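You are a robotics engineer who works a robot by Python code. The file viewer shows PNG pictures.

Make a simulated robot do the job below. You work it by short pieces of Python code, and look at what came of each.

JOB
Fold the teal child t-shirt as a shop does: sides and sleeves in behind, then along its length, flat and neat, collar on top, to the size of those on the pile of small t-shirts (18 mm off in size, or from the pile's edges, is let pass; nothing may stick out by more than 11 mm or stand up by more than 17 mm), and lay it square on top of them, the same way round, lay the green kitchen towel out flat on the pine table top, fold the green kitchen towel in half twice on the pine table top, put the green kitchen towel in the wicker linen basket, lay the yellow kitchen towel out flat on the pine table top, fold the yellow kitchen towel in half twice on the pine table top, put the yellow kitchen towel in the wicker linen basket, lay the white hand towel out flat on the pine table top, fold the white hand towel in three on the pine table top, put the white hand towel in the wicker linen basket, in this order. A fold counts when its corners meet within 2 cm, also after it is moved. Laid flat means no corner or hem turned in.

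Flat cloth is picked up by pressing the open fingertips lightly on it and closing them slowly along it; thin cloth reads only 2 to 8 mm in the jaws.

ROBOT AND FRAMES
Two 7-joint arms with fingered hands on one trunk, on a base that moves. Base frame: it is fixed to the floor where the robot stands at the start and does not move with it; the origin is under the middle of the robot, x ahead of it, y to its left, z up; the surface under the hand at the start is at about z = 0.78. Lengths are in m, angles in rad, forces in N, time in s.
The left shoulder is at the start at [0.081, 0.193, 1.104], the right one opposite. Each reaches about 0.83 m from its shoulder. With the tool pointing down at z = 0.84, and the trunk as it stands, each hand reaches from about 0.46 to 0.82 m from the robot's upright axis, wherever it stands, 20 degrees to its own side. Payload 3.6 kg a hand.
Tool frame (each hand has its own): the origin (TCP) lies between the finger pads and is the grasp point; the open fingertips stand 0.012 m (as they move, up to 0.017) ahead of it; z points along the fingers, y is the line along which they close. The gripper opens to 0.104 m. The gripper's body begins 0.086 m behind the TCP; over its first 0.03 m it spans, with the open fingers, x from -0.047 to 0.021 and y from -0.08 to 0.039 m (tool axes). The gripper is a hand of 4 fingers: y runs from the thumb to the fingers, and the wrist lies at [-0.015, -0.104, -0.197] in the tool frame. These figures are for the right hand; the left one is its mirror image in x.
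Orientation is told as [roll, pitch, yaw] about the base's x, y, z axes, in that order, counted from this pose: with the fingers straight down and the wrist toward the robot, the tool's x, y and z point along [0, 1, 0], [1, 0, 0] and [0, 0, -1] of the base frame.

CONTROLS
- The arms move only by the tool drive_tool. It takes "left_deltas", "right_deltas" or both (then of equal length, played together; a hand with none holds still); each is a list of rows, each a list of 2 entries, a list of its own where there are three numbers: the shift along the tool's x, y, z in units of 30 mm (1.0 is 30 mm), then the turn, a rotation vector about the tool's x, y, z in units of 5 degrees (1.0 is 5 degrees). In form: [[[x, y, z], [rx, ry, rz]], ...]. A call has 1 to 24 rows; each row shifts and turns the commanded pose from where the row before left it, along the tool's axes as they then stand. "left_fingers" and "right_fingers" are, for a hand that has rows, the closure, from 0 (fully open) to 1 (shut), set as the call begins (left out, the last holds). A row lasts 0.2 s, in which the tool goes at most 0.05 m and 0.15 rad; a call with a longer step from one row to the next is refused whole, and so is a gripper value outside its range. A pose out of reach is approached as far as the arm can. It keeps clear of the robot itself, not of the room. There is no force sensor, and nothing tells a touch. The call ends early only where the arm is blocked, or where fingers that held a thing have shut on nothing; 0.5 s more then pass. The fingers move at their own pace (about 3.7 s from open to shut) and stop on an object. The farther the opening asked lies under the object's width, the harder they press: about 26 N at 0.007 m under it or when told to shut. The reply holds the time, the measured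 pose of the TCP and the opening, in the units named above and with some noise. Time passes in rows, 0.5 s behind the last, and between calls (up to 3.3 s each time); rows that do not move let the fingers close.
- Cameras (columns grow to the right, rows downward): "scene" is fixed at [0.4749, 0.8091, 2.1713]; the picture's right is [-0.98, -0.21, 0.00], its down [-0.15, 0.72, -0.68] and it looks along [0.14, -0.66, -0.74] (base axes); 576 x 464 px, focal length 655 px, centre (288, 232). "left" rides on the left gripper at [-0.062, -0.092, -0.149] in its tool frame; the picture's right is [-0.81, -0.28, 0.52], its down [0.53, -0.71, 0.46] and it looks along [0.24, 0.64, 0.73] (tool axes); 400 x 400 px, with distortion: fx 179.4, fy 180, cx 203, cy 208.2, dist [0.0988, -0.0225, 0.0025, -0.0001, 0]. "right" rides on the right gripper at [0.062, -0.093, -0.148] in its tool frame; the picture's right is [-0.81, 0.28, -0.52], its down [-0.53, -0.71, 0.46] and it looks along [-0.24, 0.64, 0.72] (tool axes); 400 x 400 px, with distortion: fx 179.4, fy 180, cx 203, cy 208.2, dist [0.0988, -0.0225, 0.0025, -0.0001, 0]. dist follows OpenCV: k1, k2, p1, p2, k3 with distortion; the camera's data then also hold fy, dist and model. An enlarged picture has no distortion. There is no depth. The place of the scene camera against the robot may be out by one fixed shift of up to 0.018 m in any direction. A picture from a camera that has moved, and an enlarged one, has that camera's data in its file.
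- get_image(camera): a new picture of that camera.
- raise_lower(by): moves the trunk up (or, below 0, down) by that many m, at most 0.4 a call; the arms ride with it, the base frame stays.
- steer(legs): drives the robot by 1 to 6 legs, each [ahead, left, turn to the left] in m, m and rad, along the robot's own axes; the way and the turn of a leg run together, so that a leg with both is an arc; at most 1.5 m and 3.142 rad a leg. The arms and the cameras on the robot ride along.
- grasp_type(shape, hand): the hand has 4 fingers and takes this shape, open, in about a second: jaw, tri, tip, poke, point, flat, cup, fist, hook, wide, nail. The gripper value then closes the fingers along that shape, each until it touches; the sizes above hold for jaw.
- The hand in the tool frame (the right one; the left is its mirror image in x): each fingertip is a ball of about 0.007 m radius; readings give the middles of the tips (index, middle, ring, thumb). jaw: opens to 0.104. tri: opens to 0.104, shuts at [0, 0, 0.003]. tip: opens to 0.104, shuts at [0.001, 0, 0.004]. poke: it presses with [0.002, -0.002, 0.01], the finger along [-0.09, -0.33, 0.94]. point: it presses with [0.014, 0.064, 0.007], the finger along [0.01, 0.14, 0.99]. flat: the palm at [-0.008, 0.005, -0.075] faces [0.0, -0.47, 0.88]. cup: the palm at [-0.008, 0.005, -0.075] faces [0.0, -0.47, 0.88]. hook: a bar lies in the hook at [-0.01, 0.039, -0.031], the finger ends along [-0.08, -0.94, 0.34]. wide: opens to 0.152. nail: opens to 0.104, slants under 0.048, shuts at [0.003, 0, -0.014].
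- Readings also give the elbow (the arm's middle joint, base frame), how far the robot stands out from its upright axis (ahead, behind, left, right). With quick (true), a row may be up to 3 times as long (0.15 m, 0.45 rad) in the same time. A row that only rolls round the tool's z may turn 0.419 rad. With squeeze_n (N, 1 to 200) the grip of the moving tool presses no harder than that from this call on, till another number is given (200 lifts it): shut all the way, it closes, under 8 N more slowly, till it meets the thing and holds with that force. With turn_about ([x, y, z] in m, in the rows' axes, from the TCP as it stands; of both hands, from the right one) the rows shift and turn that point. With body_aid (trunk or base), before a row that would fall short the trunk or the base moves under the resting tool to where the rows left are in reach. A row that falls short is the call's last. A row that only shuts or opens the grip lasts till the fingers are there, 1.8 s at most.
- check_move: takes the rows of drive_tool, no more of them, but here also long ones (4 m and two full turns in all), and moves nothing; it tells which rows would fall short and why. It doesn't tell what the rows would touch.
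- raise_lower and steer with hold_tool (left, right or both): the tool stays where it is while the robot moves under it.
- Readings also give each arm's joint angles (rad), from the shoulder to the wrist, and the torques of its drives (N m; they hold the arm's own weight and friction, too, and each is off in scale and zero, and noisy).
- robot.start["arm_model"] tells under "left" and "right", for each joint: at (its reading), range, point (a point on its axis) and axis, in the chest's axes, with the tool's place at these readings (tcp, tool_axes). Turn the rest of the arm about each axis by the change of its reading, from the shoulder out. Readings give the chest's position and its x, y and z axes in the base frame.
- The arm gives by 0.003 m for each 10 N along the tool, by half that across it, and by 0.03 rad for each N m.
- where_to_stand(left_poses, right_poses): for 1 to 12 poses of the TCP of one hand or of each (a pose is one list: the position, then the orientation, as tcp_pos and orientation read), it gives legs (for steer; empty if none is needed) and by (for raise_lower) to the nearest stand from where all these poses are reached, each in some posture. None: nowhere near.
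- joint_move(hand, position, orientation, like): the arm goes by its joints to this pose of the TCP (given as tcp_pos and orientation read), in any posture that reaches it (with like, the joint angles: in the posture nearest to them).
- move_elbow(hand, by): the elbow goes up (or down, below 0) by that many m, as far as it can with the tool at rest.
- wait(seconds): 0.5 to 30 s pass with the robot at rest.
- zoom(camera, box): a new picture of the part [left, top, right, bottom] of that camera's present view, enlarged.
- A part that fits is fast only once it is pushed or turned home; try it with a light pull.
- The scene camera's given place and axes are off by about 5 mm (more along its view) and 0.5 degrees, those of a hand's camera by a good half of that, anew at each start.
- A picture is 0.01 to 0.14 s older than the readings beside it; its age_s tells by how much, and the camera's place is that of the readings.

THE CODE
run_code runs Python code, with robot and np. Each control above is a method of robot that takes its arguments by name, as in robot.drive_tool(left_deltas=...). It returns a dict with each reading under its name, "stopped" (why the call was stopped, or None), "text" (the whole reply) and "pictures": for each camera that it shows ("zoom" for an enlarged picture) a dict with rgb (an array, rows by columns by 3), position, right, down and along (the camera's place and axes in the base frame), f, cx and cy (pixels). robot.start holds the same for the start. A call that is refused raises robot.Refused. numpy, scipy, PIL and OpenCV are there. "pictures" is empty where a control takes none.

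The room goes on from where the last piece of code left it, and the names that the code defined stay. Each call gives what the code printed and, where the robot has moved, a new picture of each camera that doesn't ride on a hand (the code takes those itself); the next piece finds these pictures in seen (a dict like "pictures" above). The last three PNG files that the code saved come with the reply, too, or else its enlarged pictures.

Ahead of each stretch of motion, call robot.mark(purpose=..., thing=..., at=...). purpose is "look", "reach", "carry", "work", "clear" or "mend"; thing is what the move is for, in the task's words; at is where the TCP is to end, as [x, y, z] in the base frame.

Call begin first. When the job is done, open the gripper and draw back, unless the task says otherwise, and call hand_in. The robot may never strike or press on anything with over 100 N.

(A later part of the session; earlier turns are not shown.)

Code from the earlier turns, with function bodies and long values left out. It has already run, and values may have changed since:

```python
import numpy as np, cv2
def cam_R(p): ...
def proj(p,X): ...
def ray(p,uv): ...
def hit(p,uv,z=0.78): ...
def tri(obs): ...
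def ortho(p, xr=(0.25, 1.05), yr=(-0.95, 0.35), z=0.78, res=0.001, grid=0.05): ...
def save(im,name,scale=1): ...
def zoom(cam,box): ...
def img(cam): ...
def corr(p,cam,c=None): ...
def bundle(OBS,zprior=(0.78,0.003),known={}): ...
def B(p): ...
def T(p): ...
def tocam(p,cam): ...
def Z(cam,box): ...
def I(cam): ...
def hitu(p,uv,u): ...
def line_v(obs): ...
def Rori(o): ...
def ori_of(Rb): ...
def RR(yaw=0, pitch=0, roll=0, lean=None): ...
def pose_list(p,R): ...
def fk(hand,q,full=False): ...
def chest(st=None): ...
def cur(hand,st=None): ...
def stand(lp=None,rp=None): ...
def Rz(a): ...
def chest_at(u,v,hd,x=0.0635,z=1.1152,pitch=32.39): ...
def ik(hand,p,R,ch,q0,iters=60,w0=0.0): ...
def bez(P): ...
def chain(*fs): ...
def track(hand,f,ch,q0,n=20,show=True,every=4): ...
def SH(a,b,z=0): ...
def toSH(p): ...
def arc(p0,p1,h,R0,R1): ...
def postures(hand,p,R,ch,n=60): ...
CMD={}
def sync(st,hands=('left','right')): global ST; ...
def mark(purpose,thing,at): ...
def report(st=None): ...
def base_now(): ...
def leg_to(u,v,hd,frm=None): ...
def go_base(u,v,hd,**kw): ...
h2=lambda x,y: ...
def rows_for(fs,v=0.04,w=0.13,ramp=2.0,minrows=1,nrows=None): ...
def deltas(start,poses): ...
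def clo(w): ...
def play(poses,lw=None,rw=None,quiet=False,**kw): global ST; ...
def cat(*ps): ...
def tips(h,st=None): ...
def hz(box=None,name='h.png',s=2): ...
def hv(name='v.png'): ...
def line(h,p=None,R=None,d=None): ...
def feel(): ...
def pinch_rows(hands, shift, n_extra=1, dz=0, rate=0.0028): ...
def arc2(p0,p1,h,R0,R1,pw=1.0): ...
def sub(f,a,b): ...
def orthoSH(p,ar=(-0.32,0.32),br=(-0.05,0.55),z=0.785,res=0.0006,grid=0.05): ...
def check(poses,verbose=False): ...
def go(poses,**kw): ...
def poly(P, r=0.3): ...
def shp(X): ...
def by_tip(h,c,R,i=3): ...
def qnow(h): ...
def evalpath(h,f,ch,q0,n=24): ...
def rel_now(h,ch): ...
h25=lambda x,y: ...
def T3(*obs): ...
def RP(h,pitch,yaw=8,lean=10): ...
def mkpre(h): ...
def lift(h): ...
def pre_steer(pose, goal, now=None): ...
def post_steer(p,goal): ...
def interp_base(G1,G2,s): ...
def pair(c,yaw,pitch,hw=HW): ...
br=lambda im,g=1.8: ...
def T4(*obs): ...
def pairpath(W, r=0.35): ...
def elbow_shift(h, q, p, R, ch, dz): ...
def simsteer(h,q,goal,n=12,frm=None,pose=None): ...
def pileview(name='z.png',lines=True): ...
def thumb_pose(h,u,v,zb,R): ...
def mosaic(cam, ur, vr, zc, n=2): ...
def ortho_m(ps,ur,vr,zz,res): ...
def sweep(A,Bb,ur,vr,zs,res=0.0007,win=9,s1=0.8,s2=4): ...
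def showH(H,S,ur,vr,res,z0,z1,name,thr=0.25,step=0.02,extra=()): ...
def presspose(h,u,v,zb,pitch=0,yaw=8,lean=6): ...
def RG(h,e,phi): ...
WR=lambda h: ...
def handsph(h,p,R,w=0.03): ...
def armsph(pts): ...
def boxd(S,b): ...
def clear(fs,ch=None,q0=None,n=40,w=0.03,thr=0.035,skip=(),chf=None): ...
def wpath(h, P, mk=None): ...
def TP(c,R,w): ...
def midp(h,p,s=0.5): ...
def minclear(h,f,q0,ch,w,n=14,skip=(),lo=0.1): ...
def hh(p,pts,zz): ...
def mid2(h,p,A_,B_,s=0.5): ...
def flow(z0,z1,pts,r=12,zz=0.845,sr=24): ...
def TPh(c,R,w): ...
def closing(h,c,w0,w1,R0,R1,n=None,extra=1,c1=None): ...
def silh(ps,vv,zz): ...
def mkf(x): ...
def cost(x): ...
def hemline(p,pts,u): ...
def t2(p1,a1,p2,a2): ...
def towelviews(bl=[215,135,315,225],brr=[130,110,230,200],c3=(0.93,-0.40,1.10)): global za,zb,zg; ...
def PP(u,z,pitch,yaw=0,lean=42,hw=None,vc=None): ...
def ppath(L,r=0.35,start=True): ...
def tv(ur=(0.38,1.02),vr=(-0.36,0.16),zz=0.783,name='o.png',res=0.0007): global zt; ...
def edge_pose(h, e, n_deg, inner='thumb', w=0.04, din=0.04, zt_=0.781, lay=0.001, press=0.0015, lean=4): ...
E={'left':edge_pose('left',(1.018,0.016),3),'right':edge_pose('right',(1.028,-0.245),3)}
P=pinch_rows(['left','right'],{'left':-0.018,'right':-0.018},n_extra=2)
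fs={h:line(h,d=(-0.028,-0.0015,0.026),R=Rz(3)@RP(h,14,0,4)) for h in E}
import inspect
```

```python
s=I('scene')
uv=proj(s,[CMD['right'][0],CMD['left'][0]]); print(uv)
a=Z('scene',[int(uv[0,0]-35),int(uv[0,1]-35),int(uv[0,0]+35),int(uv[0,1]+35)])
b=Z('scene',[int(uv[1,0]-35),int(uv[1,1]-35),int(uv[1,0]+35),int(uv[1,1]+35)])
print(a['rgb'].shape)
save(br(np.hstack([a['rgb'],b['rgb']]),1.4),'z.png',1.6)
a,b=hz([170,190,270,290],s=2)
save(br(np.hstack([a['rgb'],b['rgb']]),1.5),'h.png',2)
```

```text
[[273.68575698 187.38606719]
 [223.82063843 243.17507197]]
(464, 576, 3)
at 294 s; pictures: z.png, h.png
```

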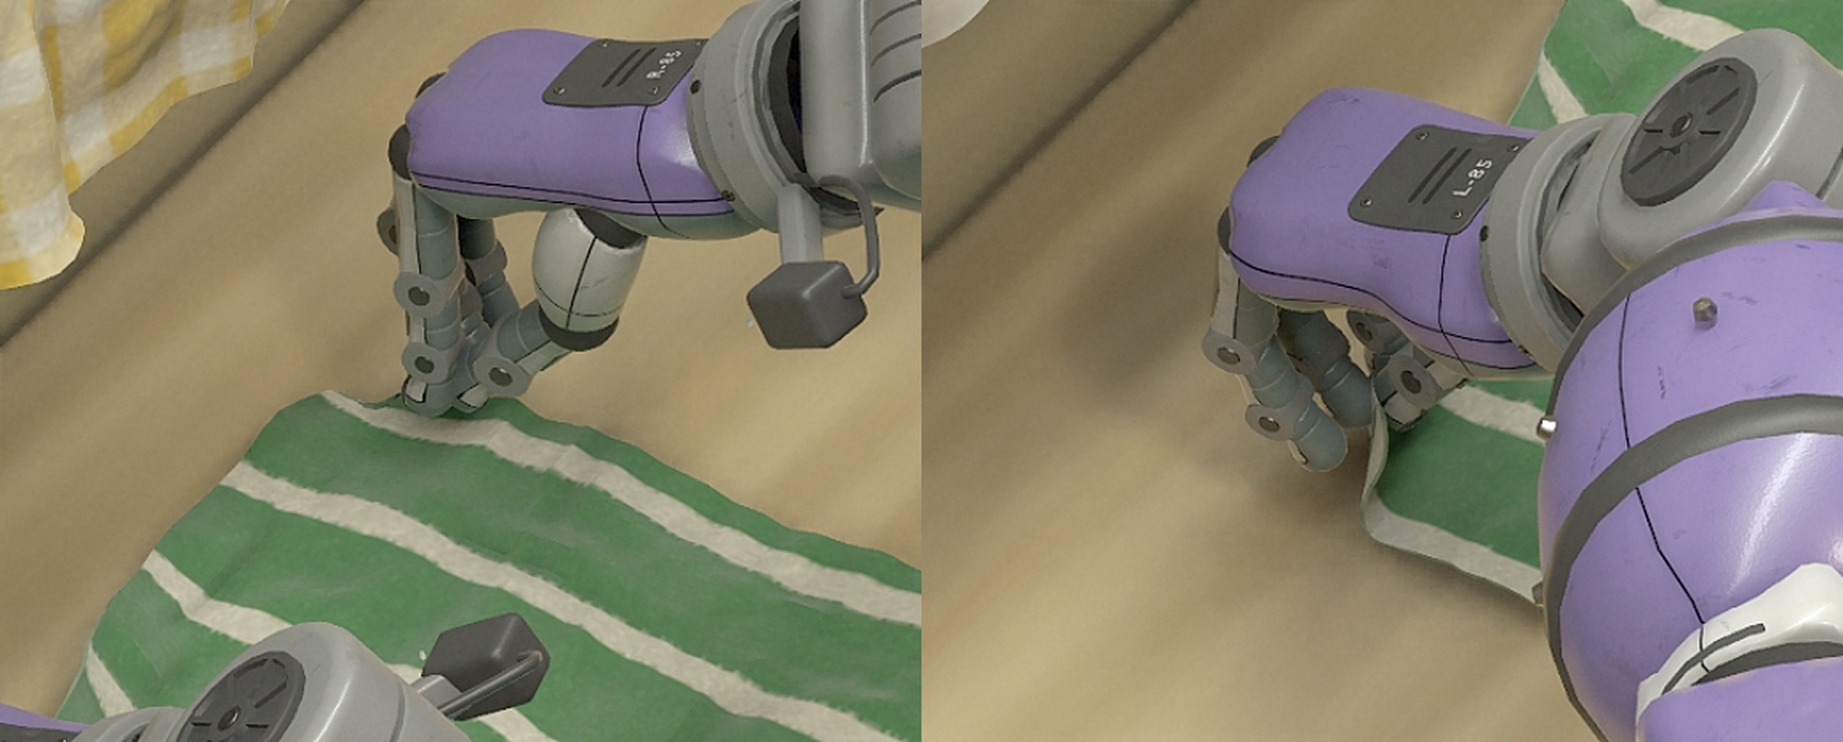

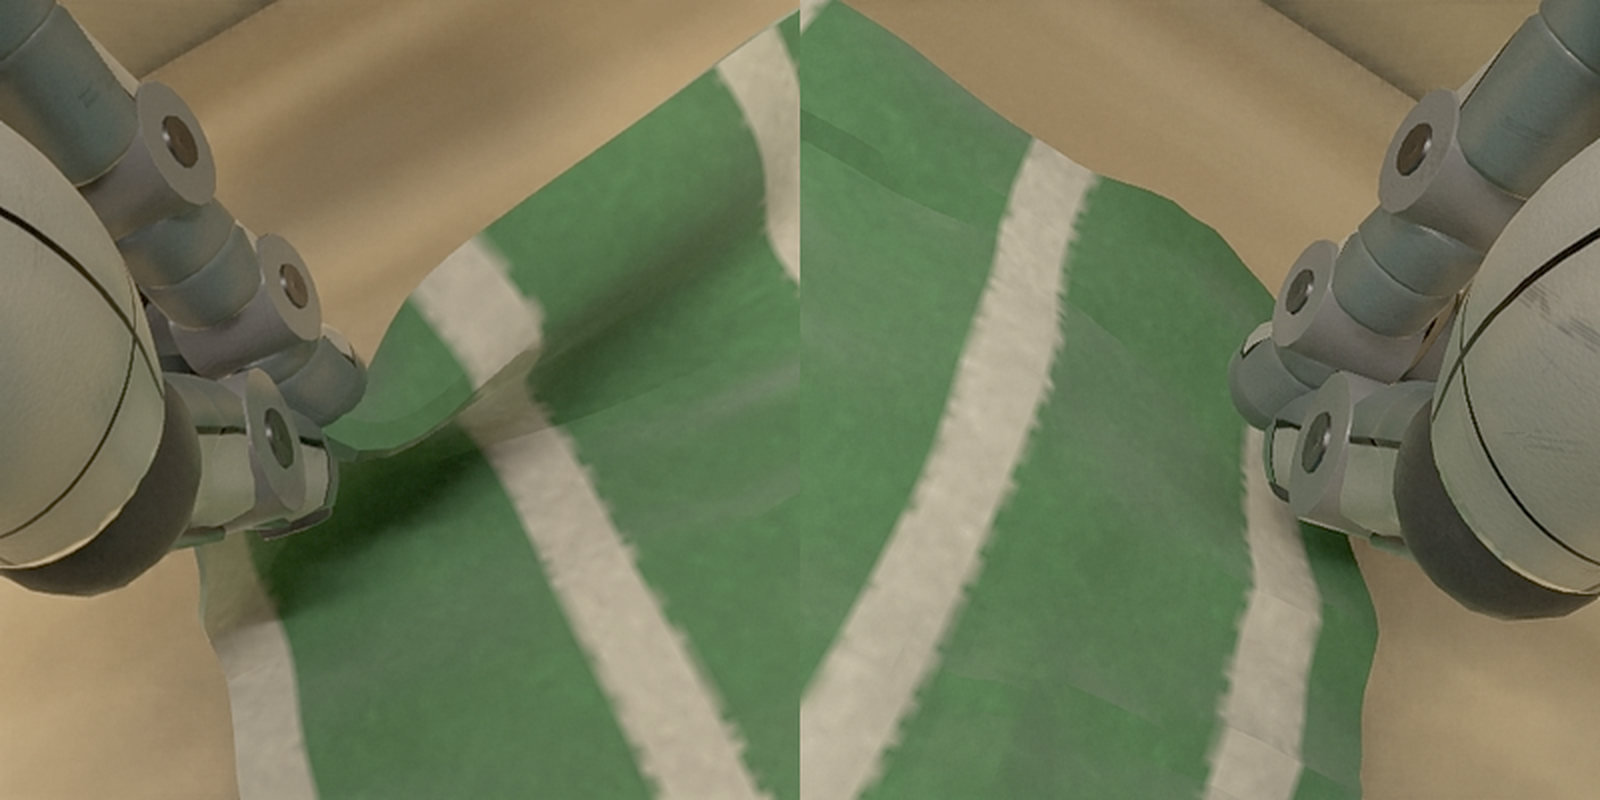

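```python
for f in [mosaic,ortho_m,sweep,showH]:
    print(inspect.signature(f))
sr=Z('scene',[int(uv[0,0]-35),int(uv[0,1]-35),int(uv[0,0]+35),int(uv[0,1]+35)])
rr=Z('right',[100,140,280,320])
ll=Z('left',[260,60,400,200])
ur=(0.88,1.06); vr=(-0.31,-0.15)
ims=[np.hstack([br(ortho(p,ur,vr,zz,0.0004,0.02),1.3) for p in (sr,rr)]) for zz in (0.783,0.800)]
save(np.hstack(ims),'o.png',1.1)
save(br(ll['rgb'],1.5),'l.png',2)
```

```text
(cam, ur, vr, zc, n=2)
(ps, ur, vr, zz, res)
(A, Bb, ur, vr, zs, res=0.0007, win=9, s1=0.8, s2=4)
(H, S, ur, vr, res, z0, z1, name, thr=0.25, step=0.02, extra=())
at 294 s; pictures: o.png, l.png
```

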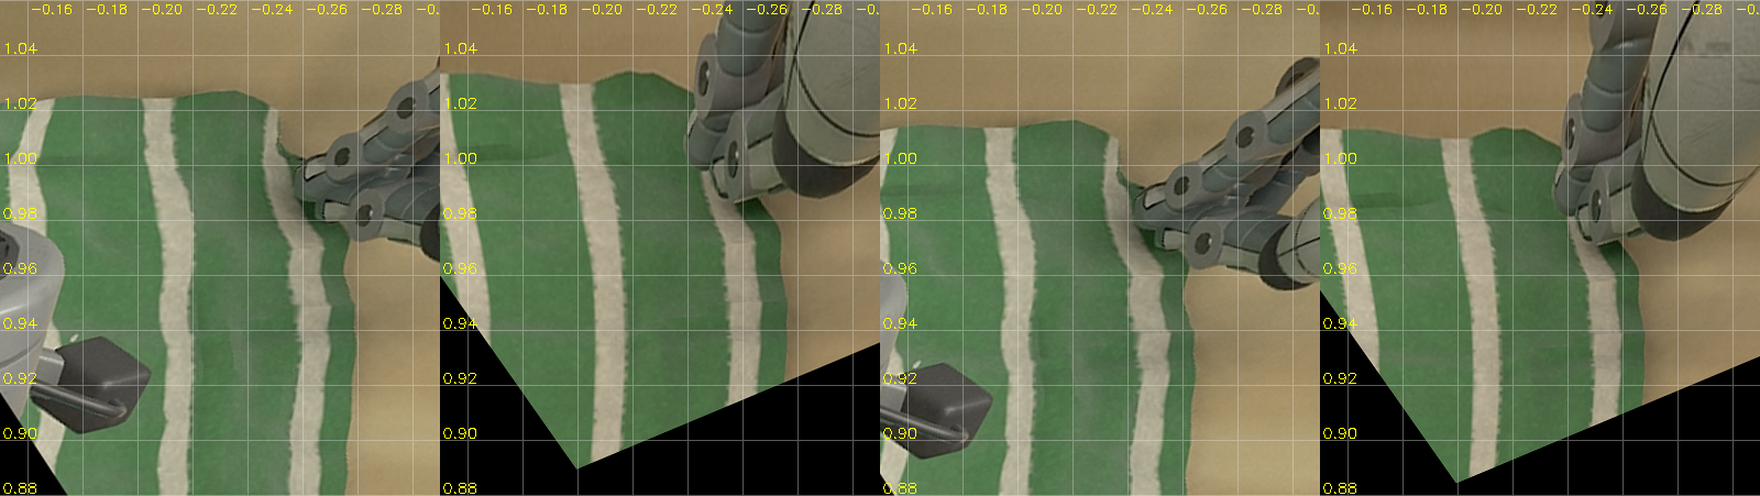

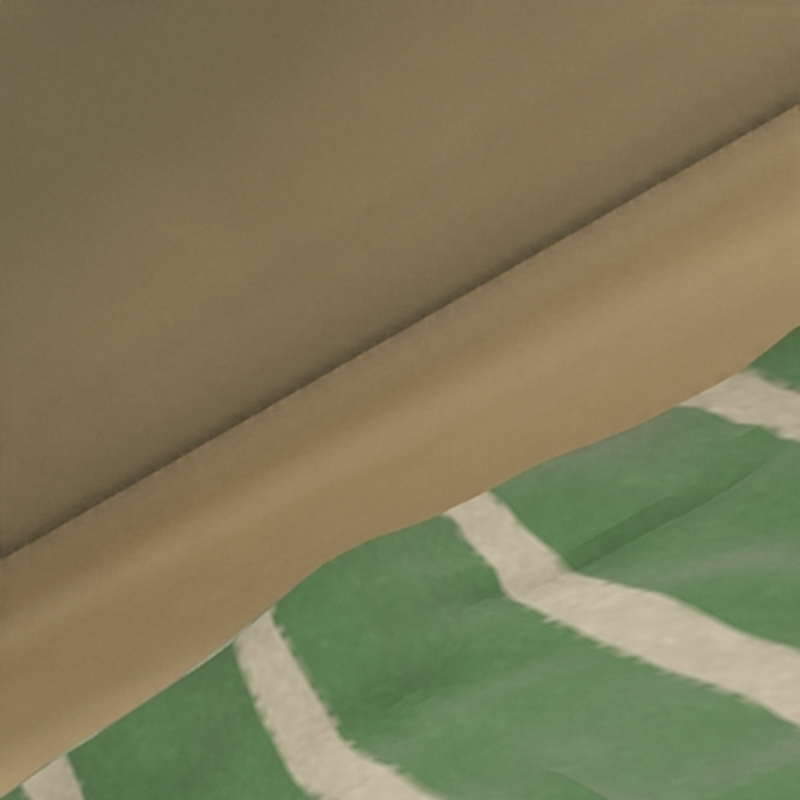

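```python
pe,Re=edge_pose('right',(1.021,-0.227),3,'thumb',w=0.04,din=0.036,press=0.002,lay=0.001)
print(pe)
p0,R0_=CMD['right']
f=bez([(p0,R0_),(p0+[0.005,0.004,0.015],R0_),(pe+[0,0,0.04],Re),(pe+[0,0,0.016],Re)])
clear({'right':f},skip=('green','table'))
mark('mend','green kitchen towel',pe)
go(rows_for({'right':f},minrows=8),rw=0.04)
a,b=hz([150,160,290,300])
```

```text
[ 1.01251165 -0.22744486  0.79047639]
right err 0.0 margin 0.65 (1.0, 4) q [ 1.69  0.31 -0.97  0.95  0.73 -1.04  0.51] el [ 0.64 -0.37  0.99] | 
l [0.9592 0.013  0.8178] d [-0.4  0.1  0.8] ang 0.2 w 0.0 q [ 1.9   0.63 -1.61  1.54  0.52 -0.95  1.37] el [0.62 0.25 1.04]
r [ 1.0118 -0.2272  0.8065] d [-0.7  0.2  0. ] ang 0.3 w 0.0406 q [ 1.68  0.32 -0.96  0.97  0.72 -1.04  0.51] el [ 0.64 -0.37  0.99]
base [ 0.275 -0.105] -0.2 chest [ 0.341 -0.108  1.116] t 296.1
at 296 s; pictures: scene, h.png
```

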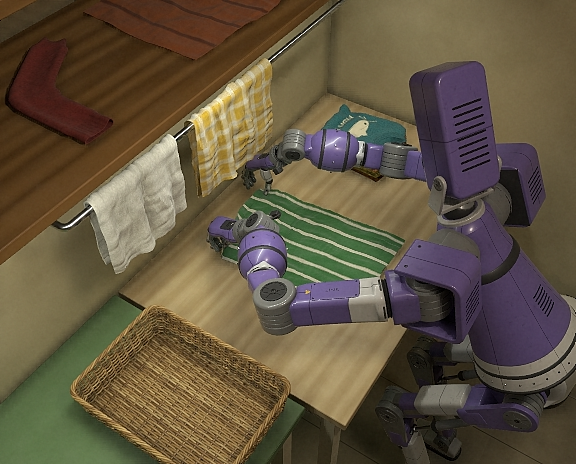

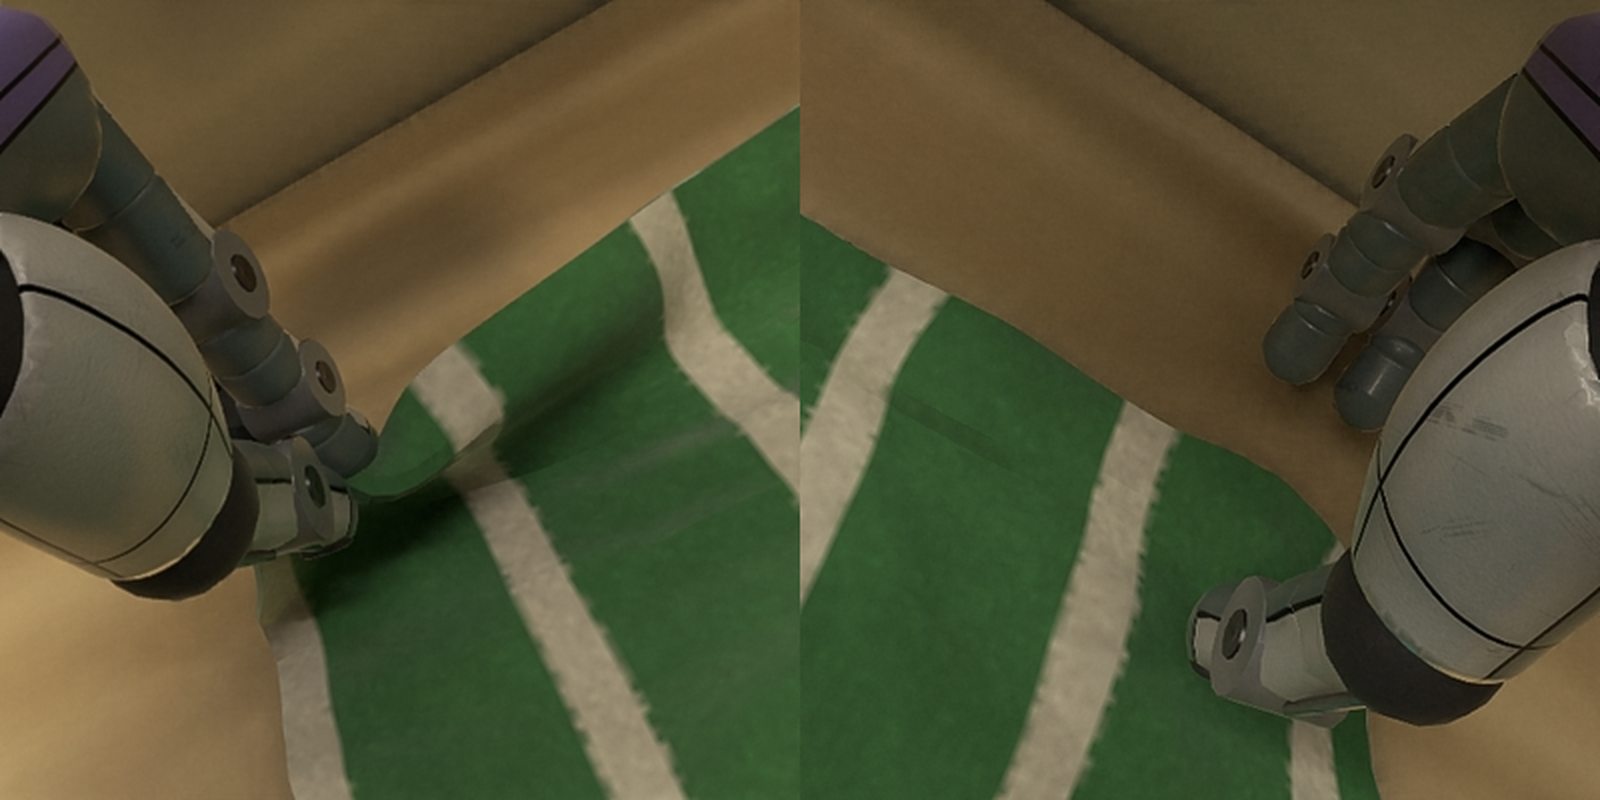

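```python
go(rows_for({'right':line('right',pe,Re)},minrows=2),quiet=True)
report()
go(pinch_rows(['right'],{'right':-0.0235},n_extra=1),rw=0.0)
feel()
a,b=hz([150,160,290,300]); save(br(np.hstack([a['rgb'],b['rgb']]),1.5),'h.png',2)
s=I('scene'); uv=proj(s,[CMD['right'][0]])
z=Z('scene',[int(uv[0,0]-30),int(uv[0,1]-30),int(uv[0,0]+30),int(uv[0,1]+30)]); save(br(z['rgb'],1.4),'z.png',1.6)
```

```text
l [0.9591 0.013  0.8179] d [-0.5  0.1  0.9] ang 0.2 w 0.0 q [ 1.9   0.63 -1.61  1.54  0.52 -0.95  1.37] el [0.62 0.25 1.04]
r [ 1.012  -0.2274  0.7927] d [-0.5  0.1  2.2] ang 0.3 w 0.0406 q [ 1.67  0.31 -0.96  0.94  0.71 -1.01  0.5 ] el [ 0.64 -0.37  0.98]
base [ 0.275 -0.105] -0.2 chest [ 0.34  -0.108  1.116] t 296.8
l [0.9591 0.013  0.8178] d [-0.5  0.1  0.8] ang 0.2 w 0.0 q [ 1.9   0.63 -1.61  1.54  0.52 -0.95  1.37] el [0.62 0.25 1.04]
r [ 0.9887 -0.2285  0.792 ] d [-0.4  0.1  1.5] ang 0.5 w 0.0 q [ 1.62  0.39 -0.99  1.12  0.69 -1.05  0.6 ] el [ 0.63 -0.4   0.97]
base [ 0.275 -0.105] -0.2 chest [ 0.34  -0.108  1.117] t 299.4
l tips [[-6.7, 1.6, 4.1], [10.4, 2.0, 4.1], [27.7, -0.2, 1.2], [2.2, -6.6, 2.8]] tq [17.1, 1.09, 6.53, 1.06, -0.33, 0.24, 0.07] tipz [0.8077 0.8066 0.8077 0.8063]
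r tips [[6.6, 2.1, 3.4], [-10.6, -1.9, 2.8], [-28.6, 0.8, 1.2], [-0.7, 1.8, 0.7]] tq [13.53, 1.02, 3.63, 4.16, 0.01, 0.27, 0.06] tipz [0.7821 0.7814 0.7818 0.7843]
at 300 s; pictures: scene, h.png, z.png
```

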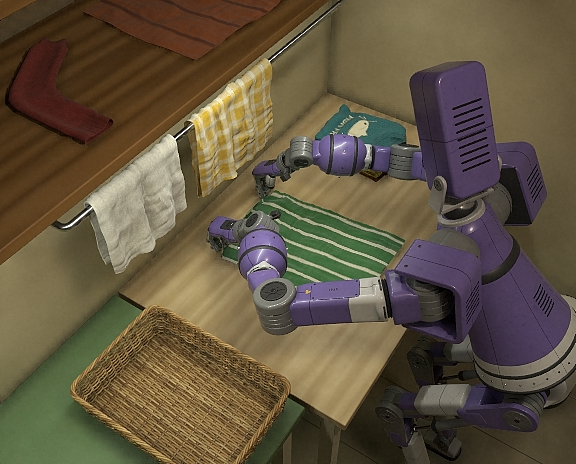

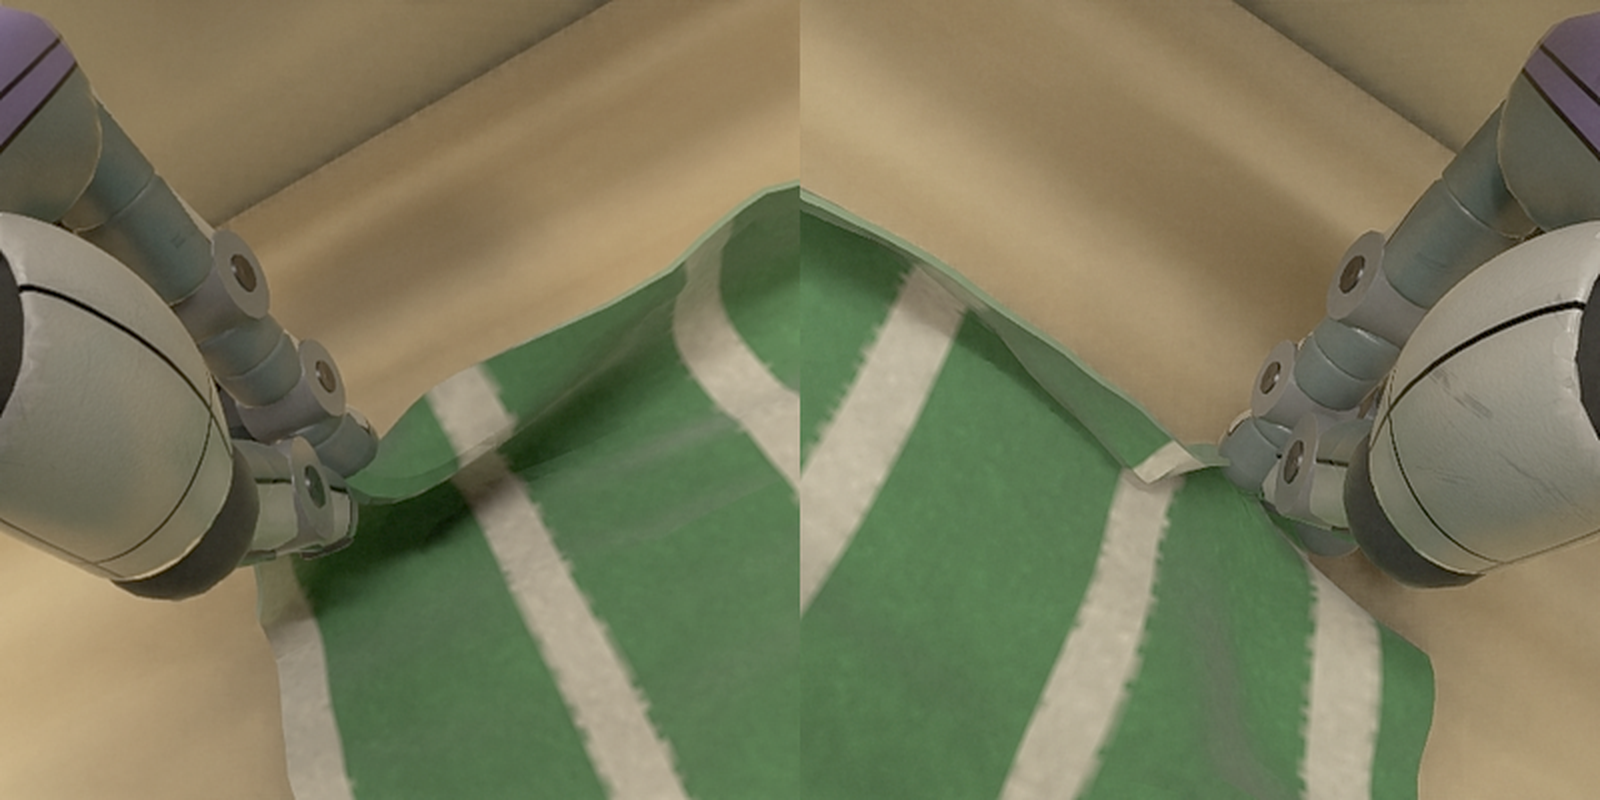

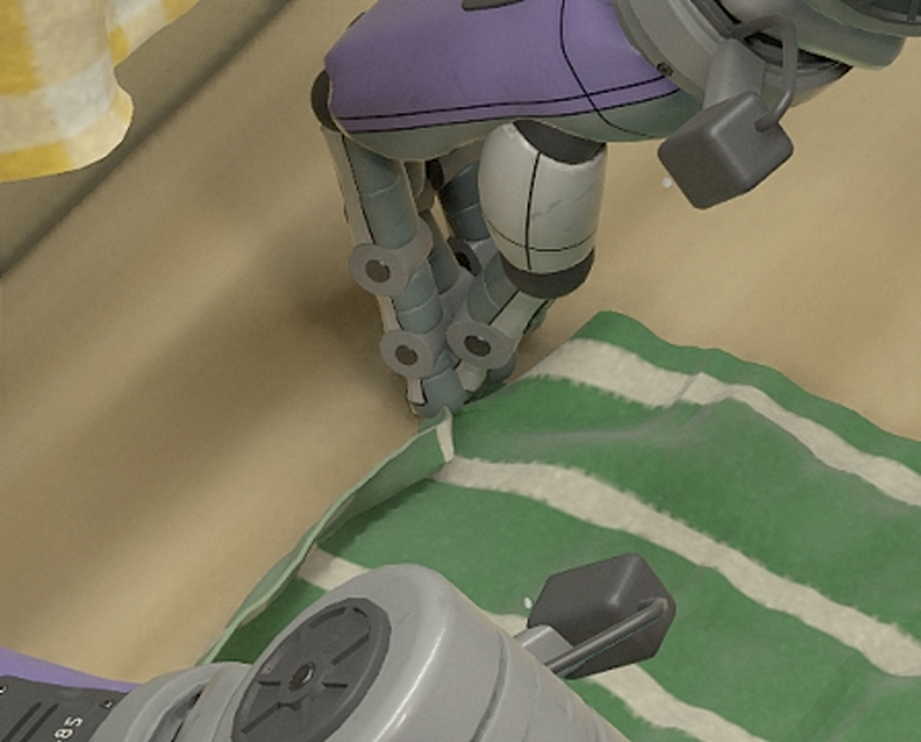

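```python
sr=Z('scene',[int(uv[0,0]-35),int(uv[0,1]-30),int(uv[0,0]+45),int(uv[0,1]+45)])
rr=Z('right',[100,160,290,350])
ur=(0.84,1.04); vr=(-0.31,-0.13)
ims=[np.hstack([br(ortho(p,ur,vr,zz,0.0004,0.02),1.3) for p in (sr,rr)]) for zz in (0.783,0.795)]
save(np.hstack(ims),'o.png',1.05)
tv((0.5,1.08),(-0.36,0.1),0.783,name='t.png')
```

```text
at 300 s; pictures: o.png, t.png
```

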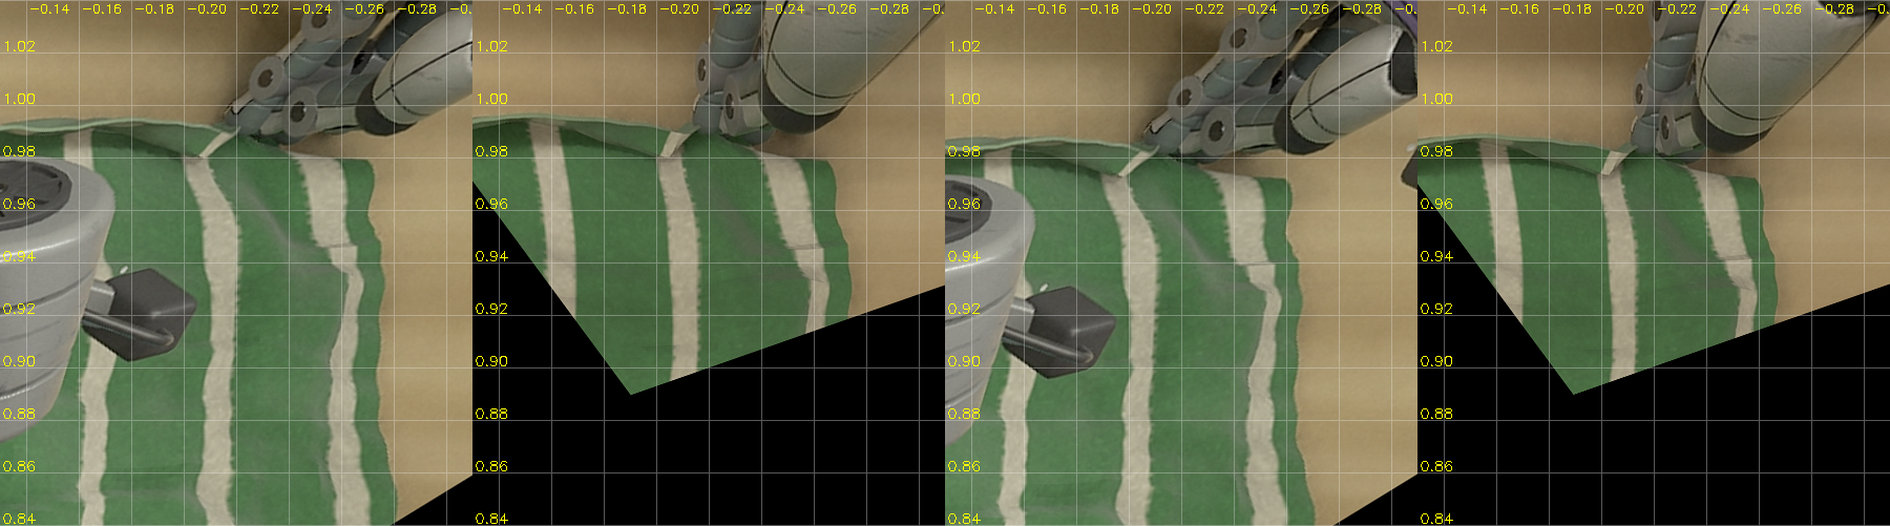

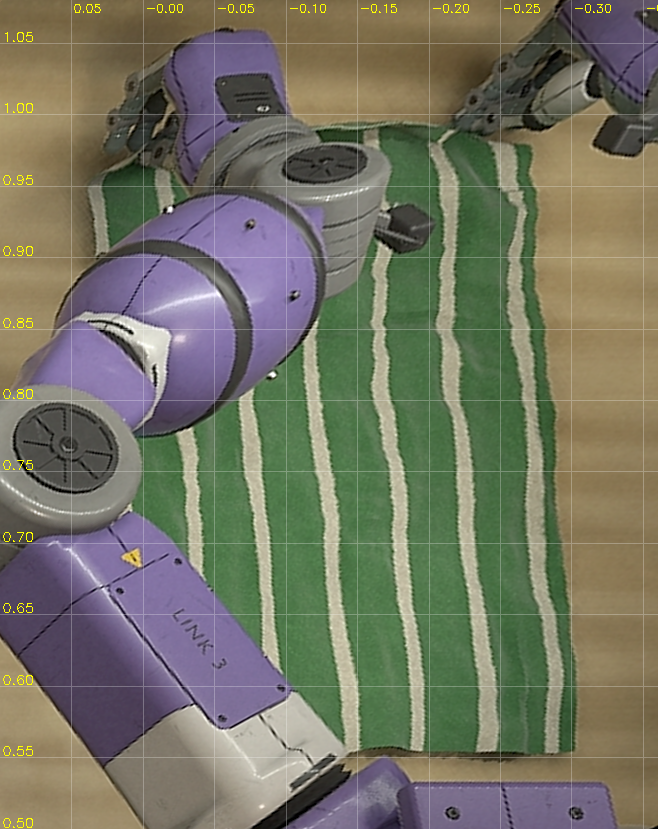

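```python
go(rows_for({'right':line('right',[0.975,-0.229,0.817])},minrows=3))
feel()
a,b=hz([150,160,290,300]); save(br(np.hstack([a['rgb'],b['rgb']]),1.5),'h.png',2)
s=I('scene'); uv=proj(s,[CMD['right'][0]])
z=Z('scene',[int(uv[0,0]-30),int(uv[0,1]-25),int(uv[0,0]+30),int(uv[0,1]+35)]); save(br(z['rgb'],1.4),'z.png',1.6)
```

```text
l [0.9592 0.013  0.8179] d [-0.4  0.1  0.9] ang 0.2 w 0.0 q [ 1.9   0.63 -1.61  1.54  0.52 -0.95  1.37] el [0.62 0.25 1.04]
r [ 0.9747 -0.2298  0.817 ] d [-0.3 -0.8  0. ] ang 0.3 w 0.0 q [ 1.62  0.44 -0.98  1.26  0.7  -1.14  0.64] el [ 0.62 -0.41  0.98]
base [ 0.275 -0.105] -0.2 chest [ 0.341 -0.108  1.117] t 300.4
l tips [[-6.7, 1.6, 4.1], [10.4, 2.0, 4.1], [27.7, -0.2, 1.2], [2.2, -6.6, 2.8]] tq [16.74, 0.88, 6.51, 1.11, -0.35, 0.22, 0.06] tipz [0.8078 0.8067 0.8078 0.8064]
r tips [[7.7, 3.4, 4.1], [-10.6, -1.9, 2.8], [-28.6, 0.8, 1.2], [-0.7, 1.8, 0.7]] tq [15.1, 0.52, 4.42, 4.3, -0.15, 0.57, 0.06] tipz [0.8065 0.8064 0.8068 0.8093]
at 301 s; pictures: scene, h.png, z.png
```

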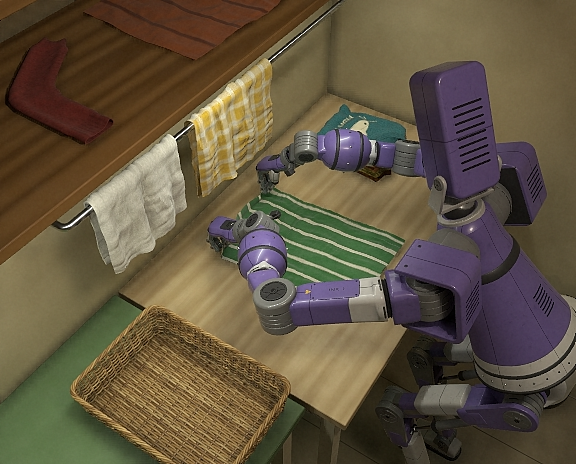

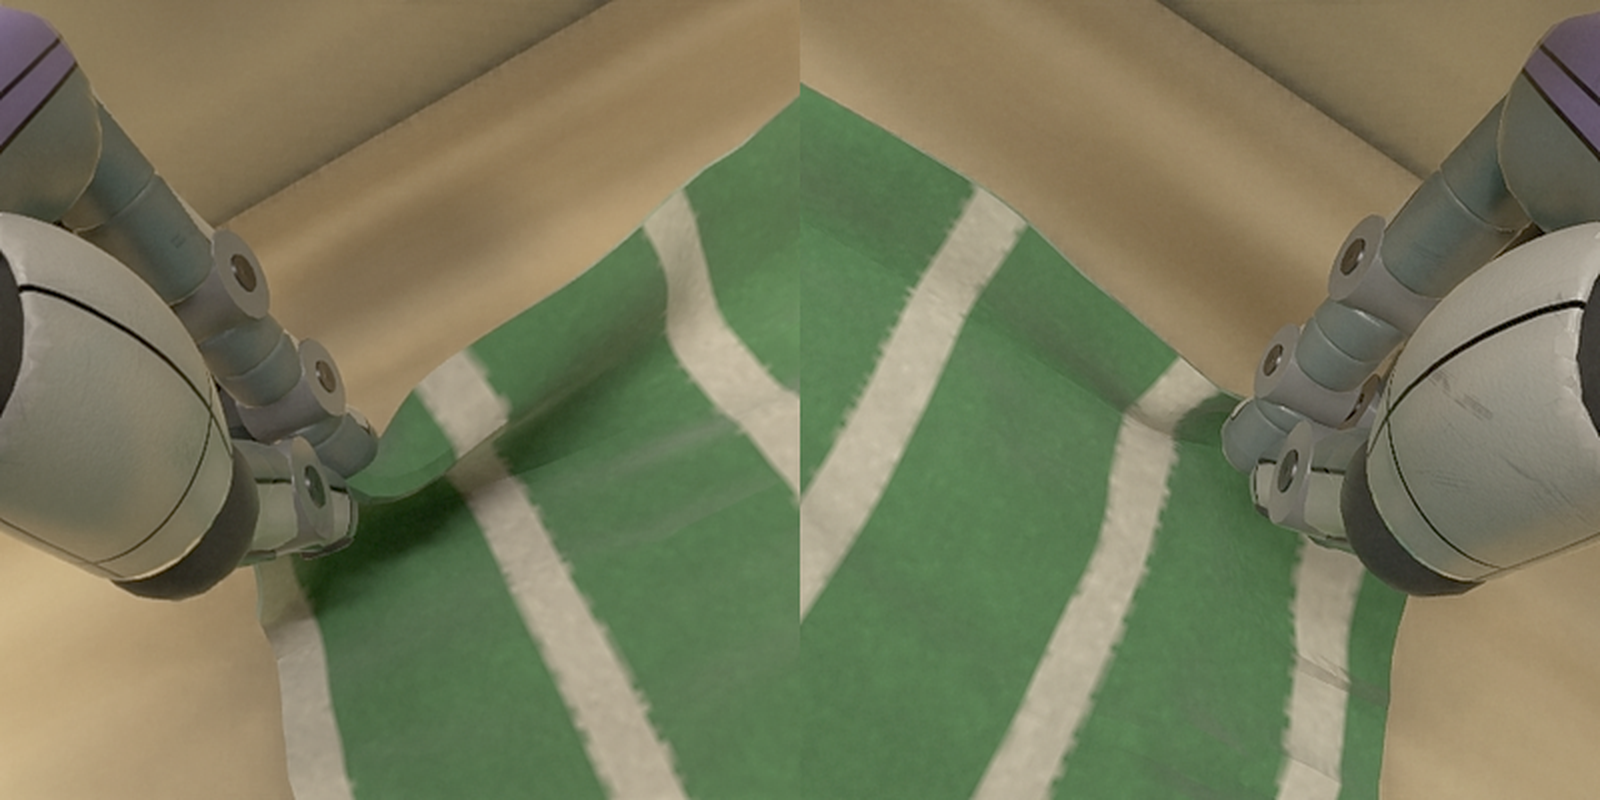

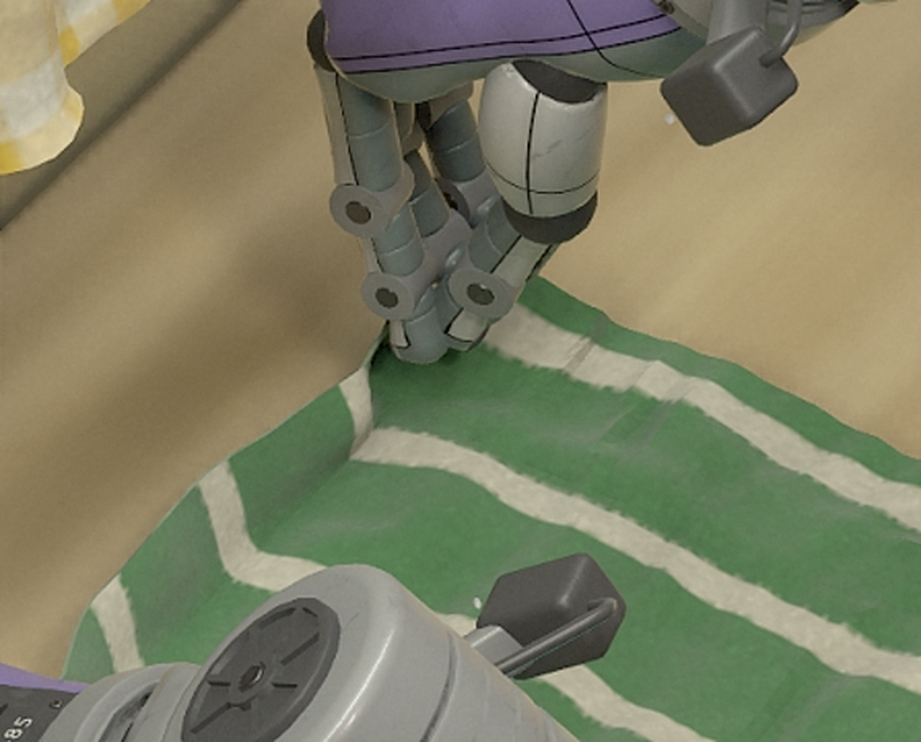

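```python
def tt(pb,pz): return T4((b,((pb[0]-800)/2,pb[1]/2)),(z,(pz[0]/1.6,pz[1]/1.6)))
print('2nd top',tt((1197,374),(352,378)))
print('2nd bend',tt((1150,422),(363,445)))
print('3rd top',tt((1003,203),(213,470)))
print('3rd bend',tt((942,297),(245,565)))
print('step',tt((1320,668),(583,350)))
print('left 2nd top',T4((a,(437/2,368/2)),(a,(437/2,368/2))) if 0 else '')
z2=Z('scene',[int(uv[0,0]-14),int(uv[0,1]-12),int(uv[0,0]+16),int(uv[0,1]+14)]); save(br(z2['rgb'],1.5),'z.png',1.6)
```

```text
2nd top (array([ 0.9924, -0.2045,  0.8063]), [[-0.1, 0.1], [-0.1, -0.1]])
2nd bend (array([ 0.9896, -0.2033,  0.7867]), [[-0.8, 1.2], [-1.1, -1.1]])
3rd top (array([ 0.9994, -0.1571,  0.8105]), [[-0.0, 0.0], [-0.0, -0.0]])
3rd bend (array([ 0.9907, -0.1556,  0.785 ]), [[-0.7, 1.1], [-0.9, -0.9]])
step (array([ 0.9566, -0.2499,  0.7982]), [[-0.4, 1.9], [-1.5, -0.7]])
left 2nd top
at 301 s; pictures: z.png
```

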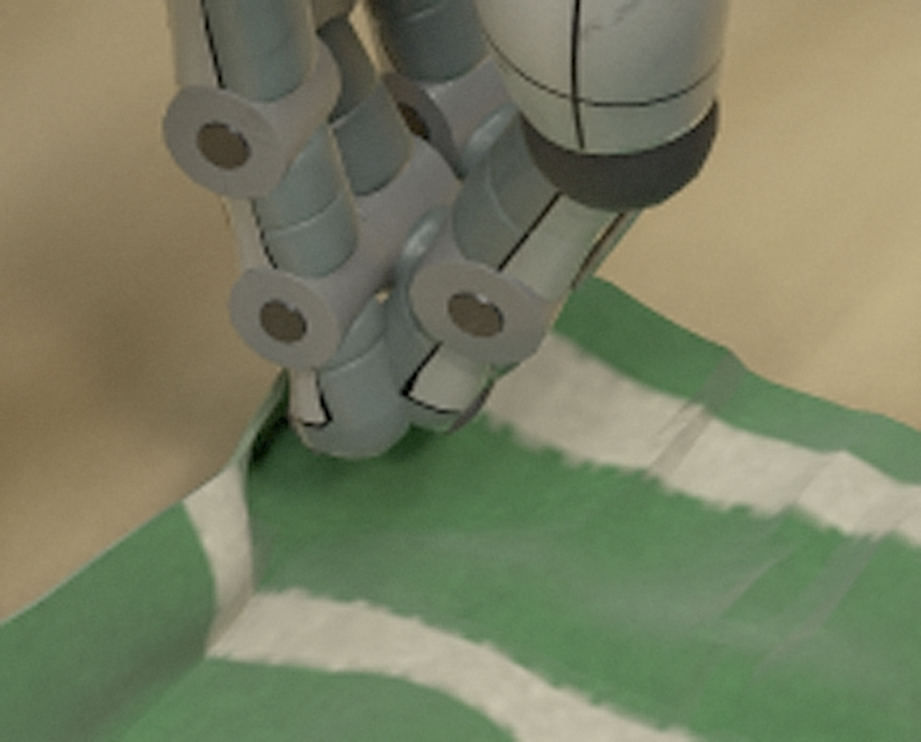

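```python
p0,R0_=CMD['right']
pe=np.array([0.999,-0.2125,0.7945])
f=bez([(p0,R0_),(p0+[0.003,0.003,0.018],R0_),(pe+[0,0,0.05],Re),(pe+[0,0,0.012],Re)])
mark('mend','green kitchen towel',pe)
go(rows_for({'right':f},minrows=6),rw=0.032)
a,b=hz([150,160,290,300]); save(br(np.hstack([a['rgb'],b['rgb']]),1.5),'h.png',2)
s=I('scene'); uv=proj(s,[CMD['right'][0]])
z=Z('scene',[int(uv[0,0]-20),int(uv[0,1]-15),int(uv[0,0]+22),int(uv[0,1]+22)]); save(br(z['rgb'],1.4),'z.png',1.6)
```

```text
l [0.9592 0.013  0.8178] d [-0.4  0.1  0.8] ang 0.2 w 0.0 q [ 1.9   0.63 -1.61  1.54  0.52 -0.95  1.37] el [0.62 0.25 1.04]
r [ 0.9984 -0.2126  0.8071] d [-0.6 -0.1  0.6] ang 0.1 w 0.03 q [ 1.66  0.33 -0.98  1.06  0.69 -1.08  0.58] el [ 0.63 -0.38  0.98]
base [ 0.275 -0.105] -0.2 chest [ 0.341 -0.108  1.117] t 302.6
at 303 s; pictures: scene, h.png, z.png
```

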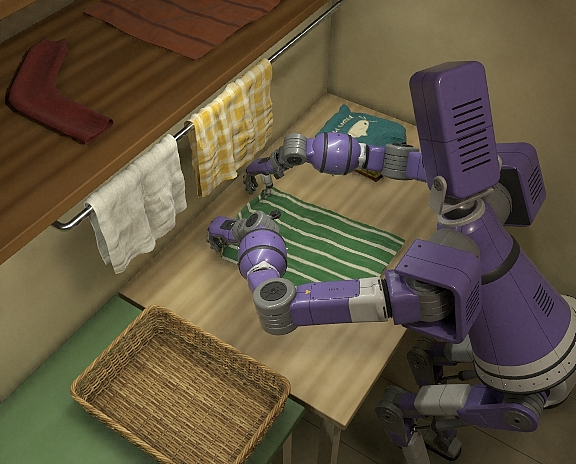

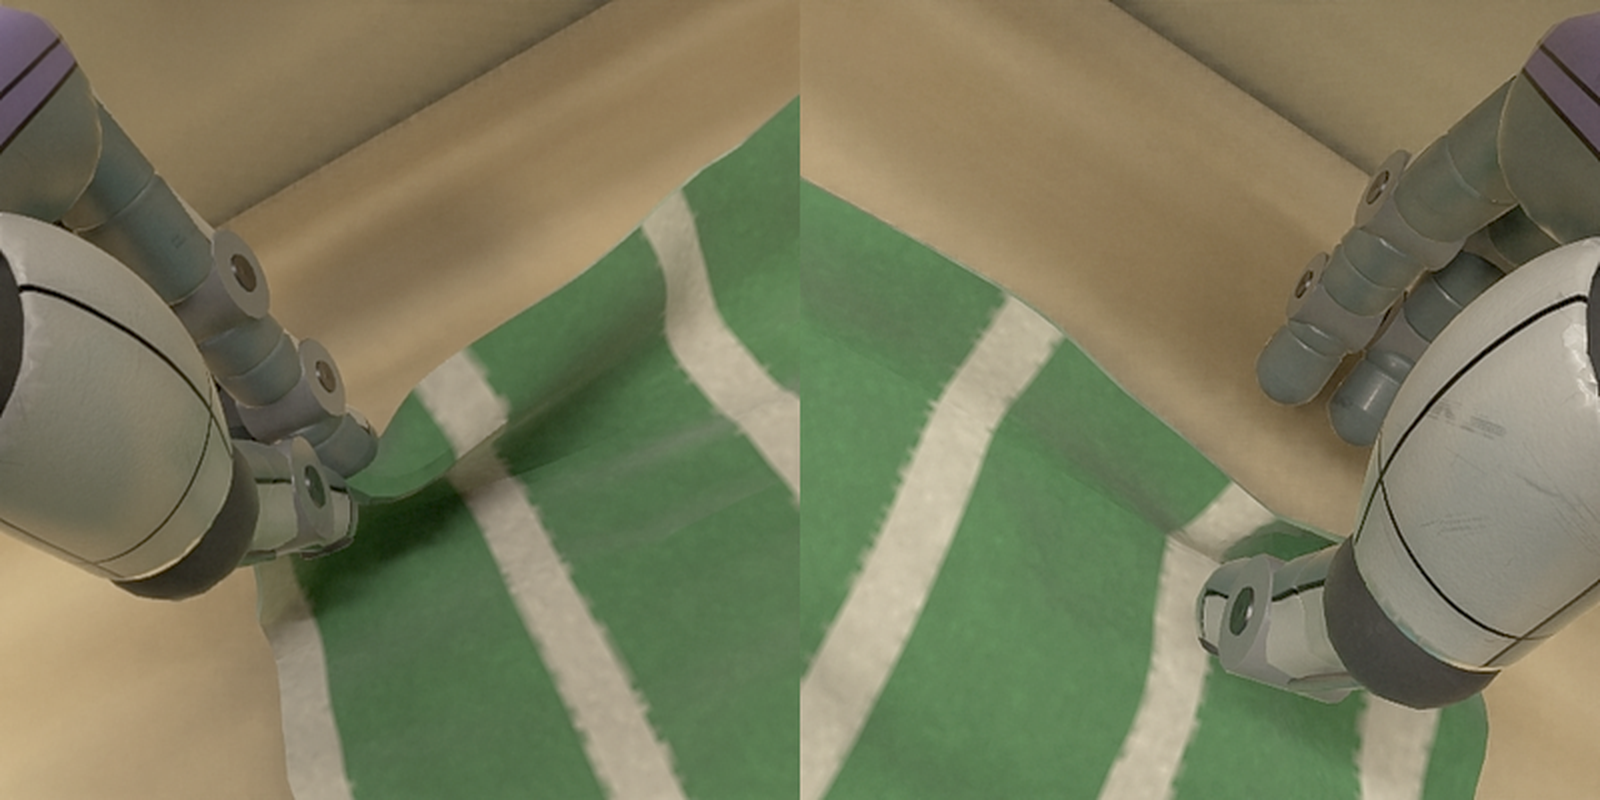

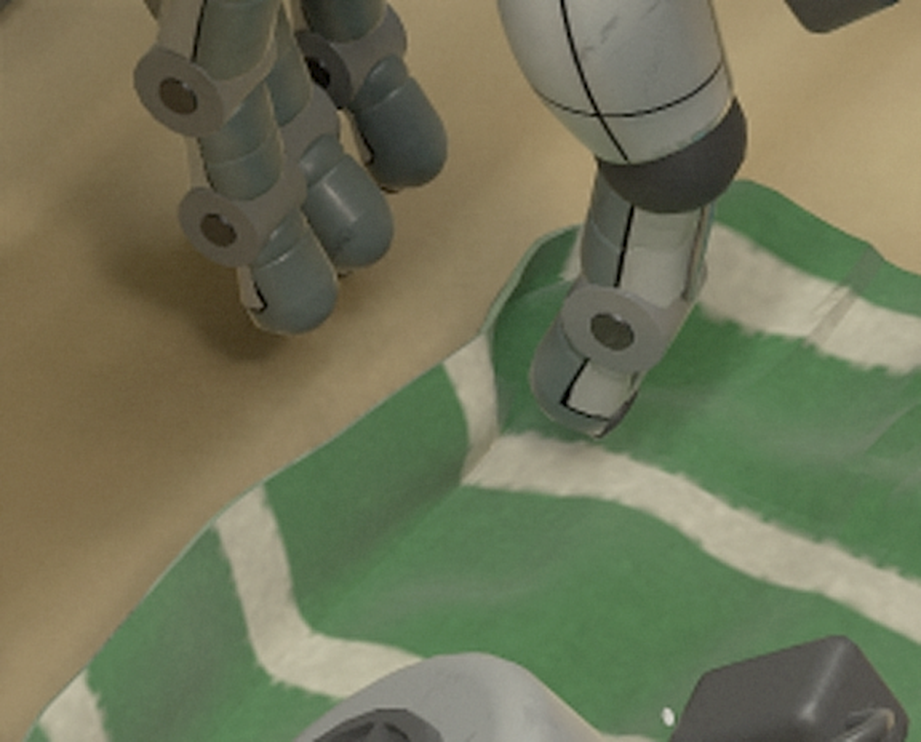

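```python
pe=np.array([0.9985,-0.215,0.7940])
go(rows_for({'right':line('right',pe,Re)},minrows=2),quiet=True)
go(pinch_rows(['right'],{'right':-0.009},n_extra=3,rate=0.0018),rw=0.0)
feel()
go(rows_for({'right':line('right',[0.974,-0.217,0.817])},minrows=3))
feel()
a,b=hz([150,160,290,300]); save(br(np.hstack([a['rgb'],b['rgb']]),1.5),'h.png',2)
s=I('scene'); uv=proj(s,[CMD['right'][0]])
z=Z('scene',[int(uv[0,0]-25),int(uv[0,1]-22),int(uv[0,0]+30),int(uv[0,1]+25)]); save(br(z['rgb'],1.4),'z.png',1.6)
```

```text
l [0.959  0.013  0.8179] d [-0.6  0.1  0.9] ang 0.2 w 0.0 q [ 1.9   0.63 -1.61  1.54  0.52 -0.95  1.37] el [0.62 0.25 1.04]
r [ 0.9889 -0.2157  0.7945] d [-0.6 -0.2  0.5] ang 0.2 w 0.0 q [ 1.62  0.36 -0.98  1.11  0.67 -1.08  0.61] el [ 0.63 -0.39  0.97]
base [ 0.275 -0.105] -0.2 chest [ 0.34  -0.108  1.117] t 305.4
l tips [[-6.7, 1.6, 4.1], [10.4, 2.0, 4.1], [27.7, -0.2, 1.2], [2.2, -6.6, 2.8]] tq [16.84, 1.01, 6.6, 1.19, -0.35, 0.23, 0.06] tipz [0.8078 0.8067 0.8078 0.8064]
r tips [[5.8, 1.6, 4.4], [-11.6, 0.3, 3.8], [-27.5, -0.4, 1.1], [0.1, -6.8, 2.6]] tq [14.45, 0.61, 3.94, 4.49, -0.17, 0.62, 0.06] tipz [0.7836 0.7829 0.7845 0.7848]
l [0.9592 0.0131 0.8177] d [-0.3  0.2  0.7] ang 0.2 w 0.0 q [ 1.9   0.63 -1.61  1.54  0.52 -0.95  1.37] el [0.62 0.25 1.04]
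r [ 0.9733 -0.2178  0.8172] d [-0.7 -0.8  0.2] ang 0.1 w 0.0 q [ 1.62  0.41 -0.96  1.25  0.67 -1.16  0.65] el [ 0.62 -0.4   0.98]
base [ 0.275 -0.105] -0.2 chest [ 0.341 -0.108  1.117] t 306.6
l tips [[-6.7, 1.6, 4.1], [10.4, 2.0, 4.1], [27.7, -0.2, 1.2], [2.2, -6.6, 2.8]] tq [16.77, 0.96, 6.52, 1.07, -0.36, 0.26, 0.08] tipz [0.8076 0.8065 0.8076 0.8062]
r tips [[5.8, 1.6, 4.4], [-11.6, 0.3, 3.8], [-27.5, -0.4, 1.1], [-0.8, -7.3, 3.2]] tq [15.06, 0.58, 4.45, 4.58, -0.17, 0.56, 0.09] tipz [0.8062 0.8056 0.8072 0.8068]
at 307 s; pictures: scene, h.png, z.png
```

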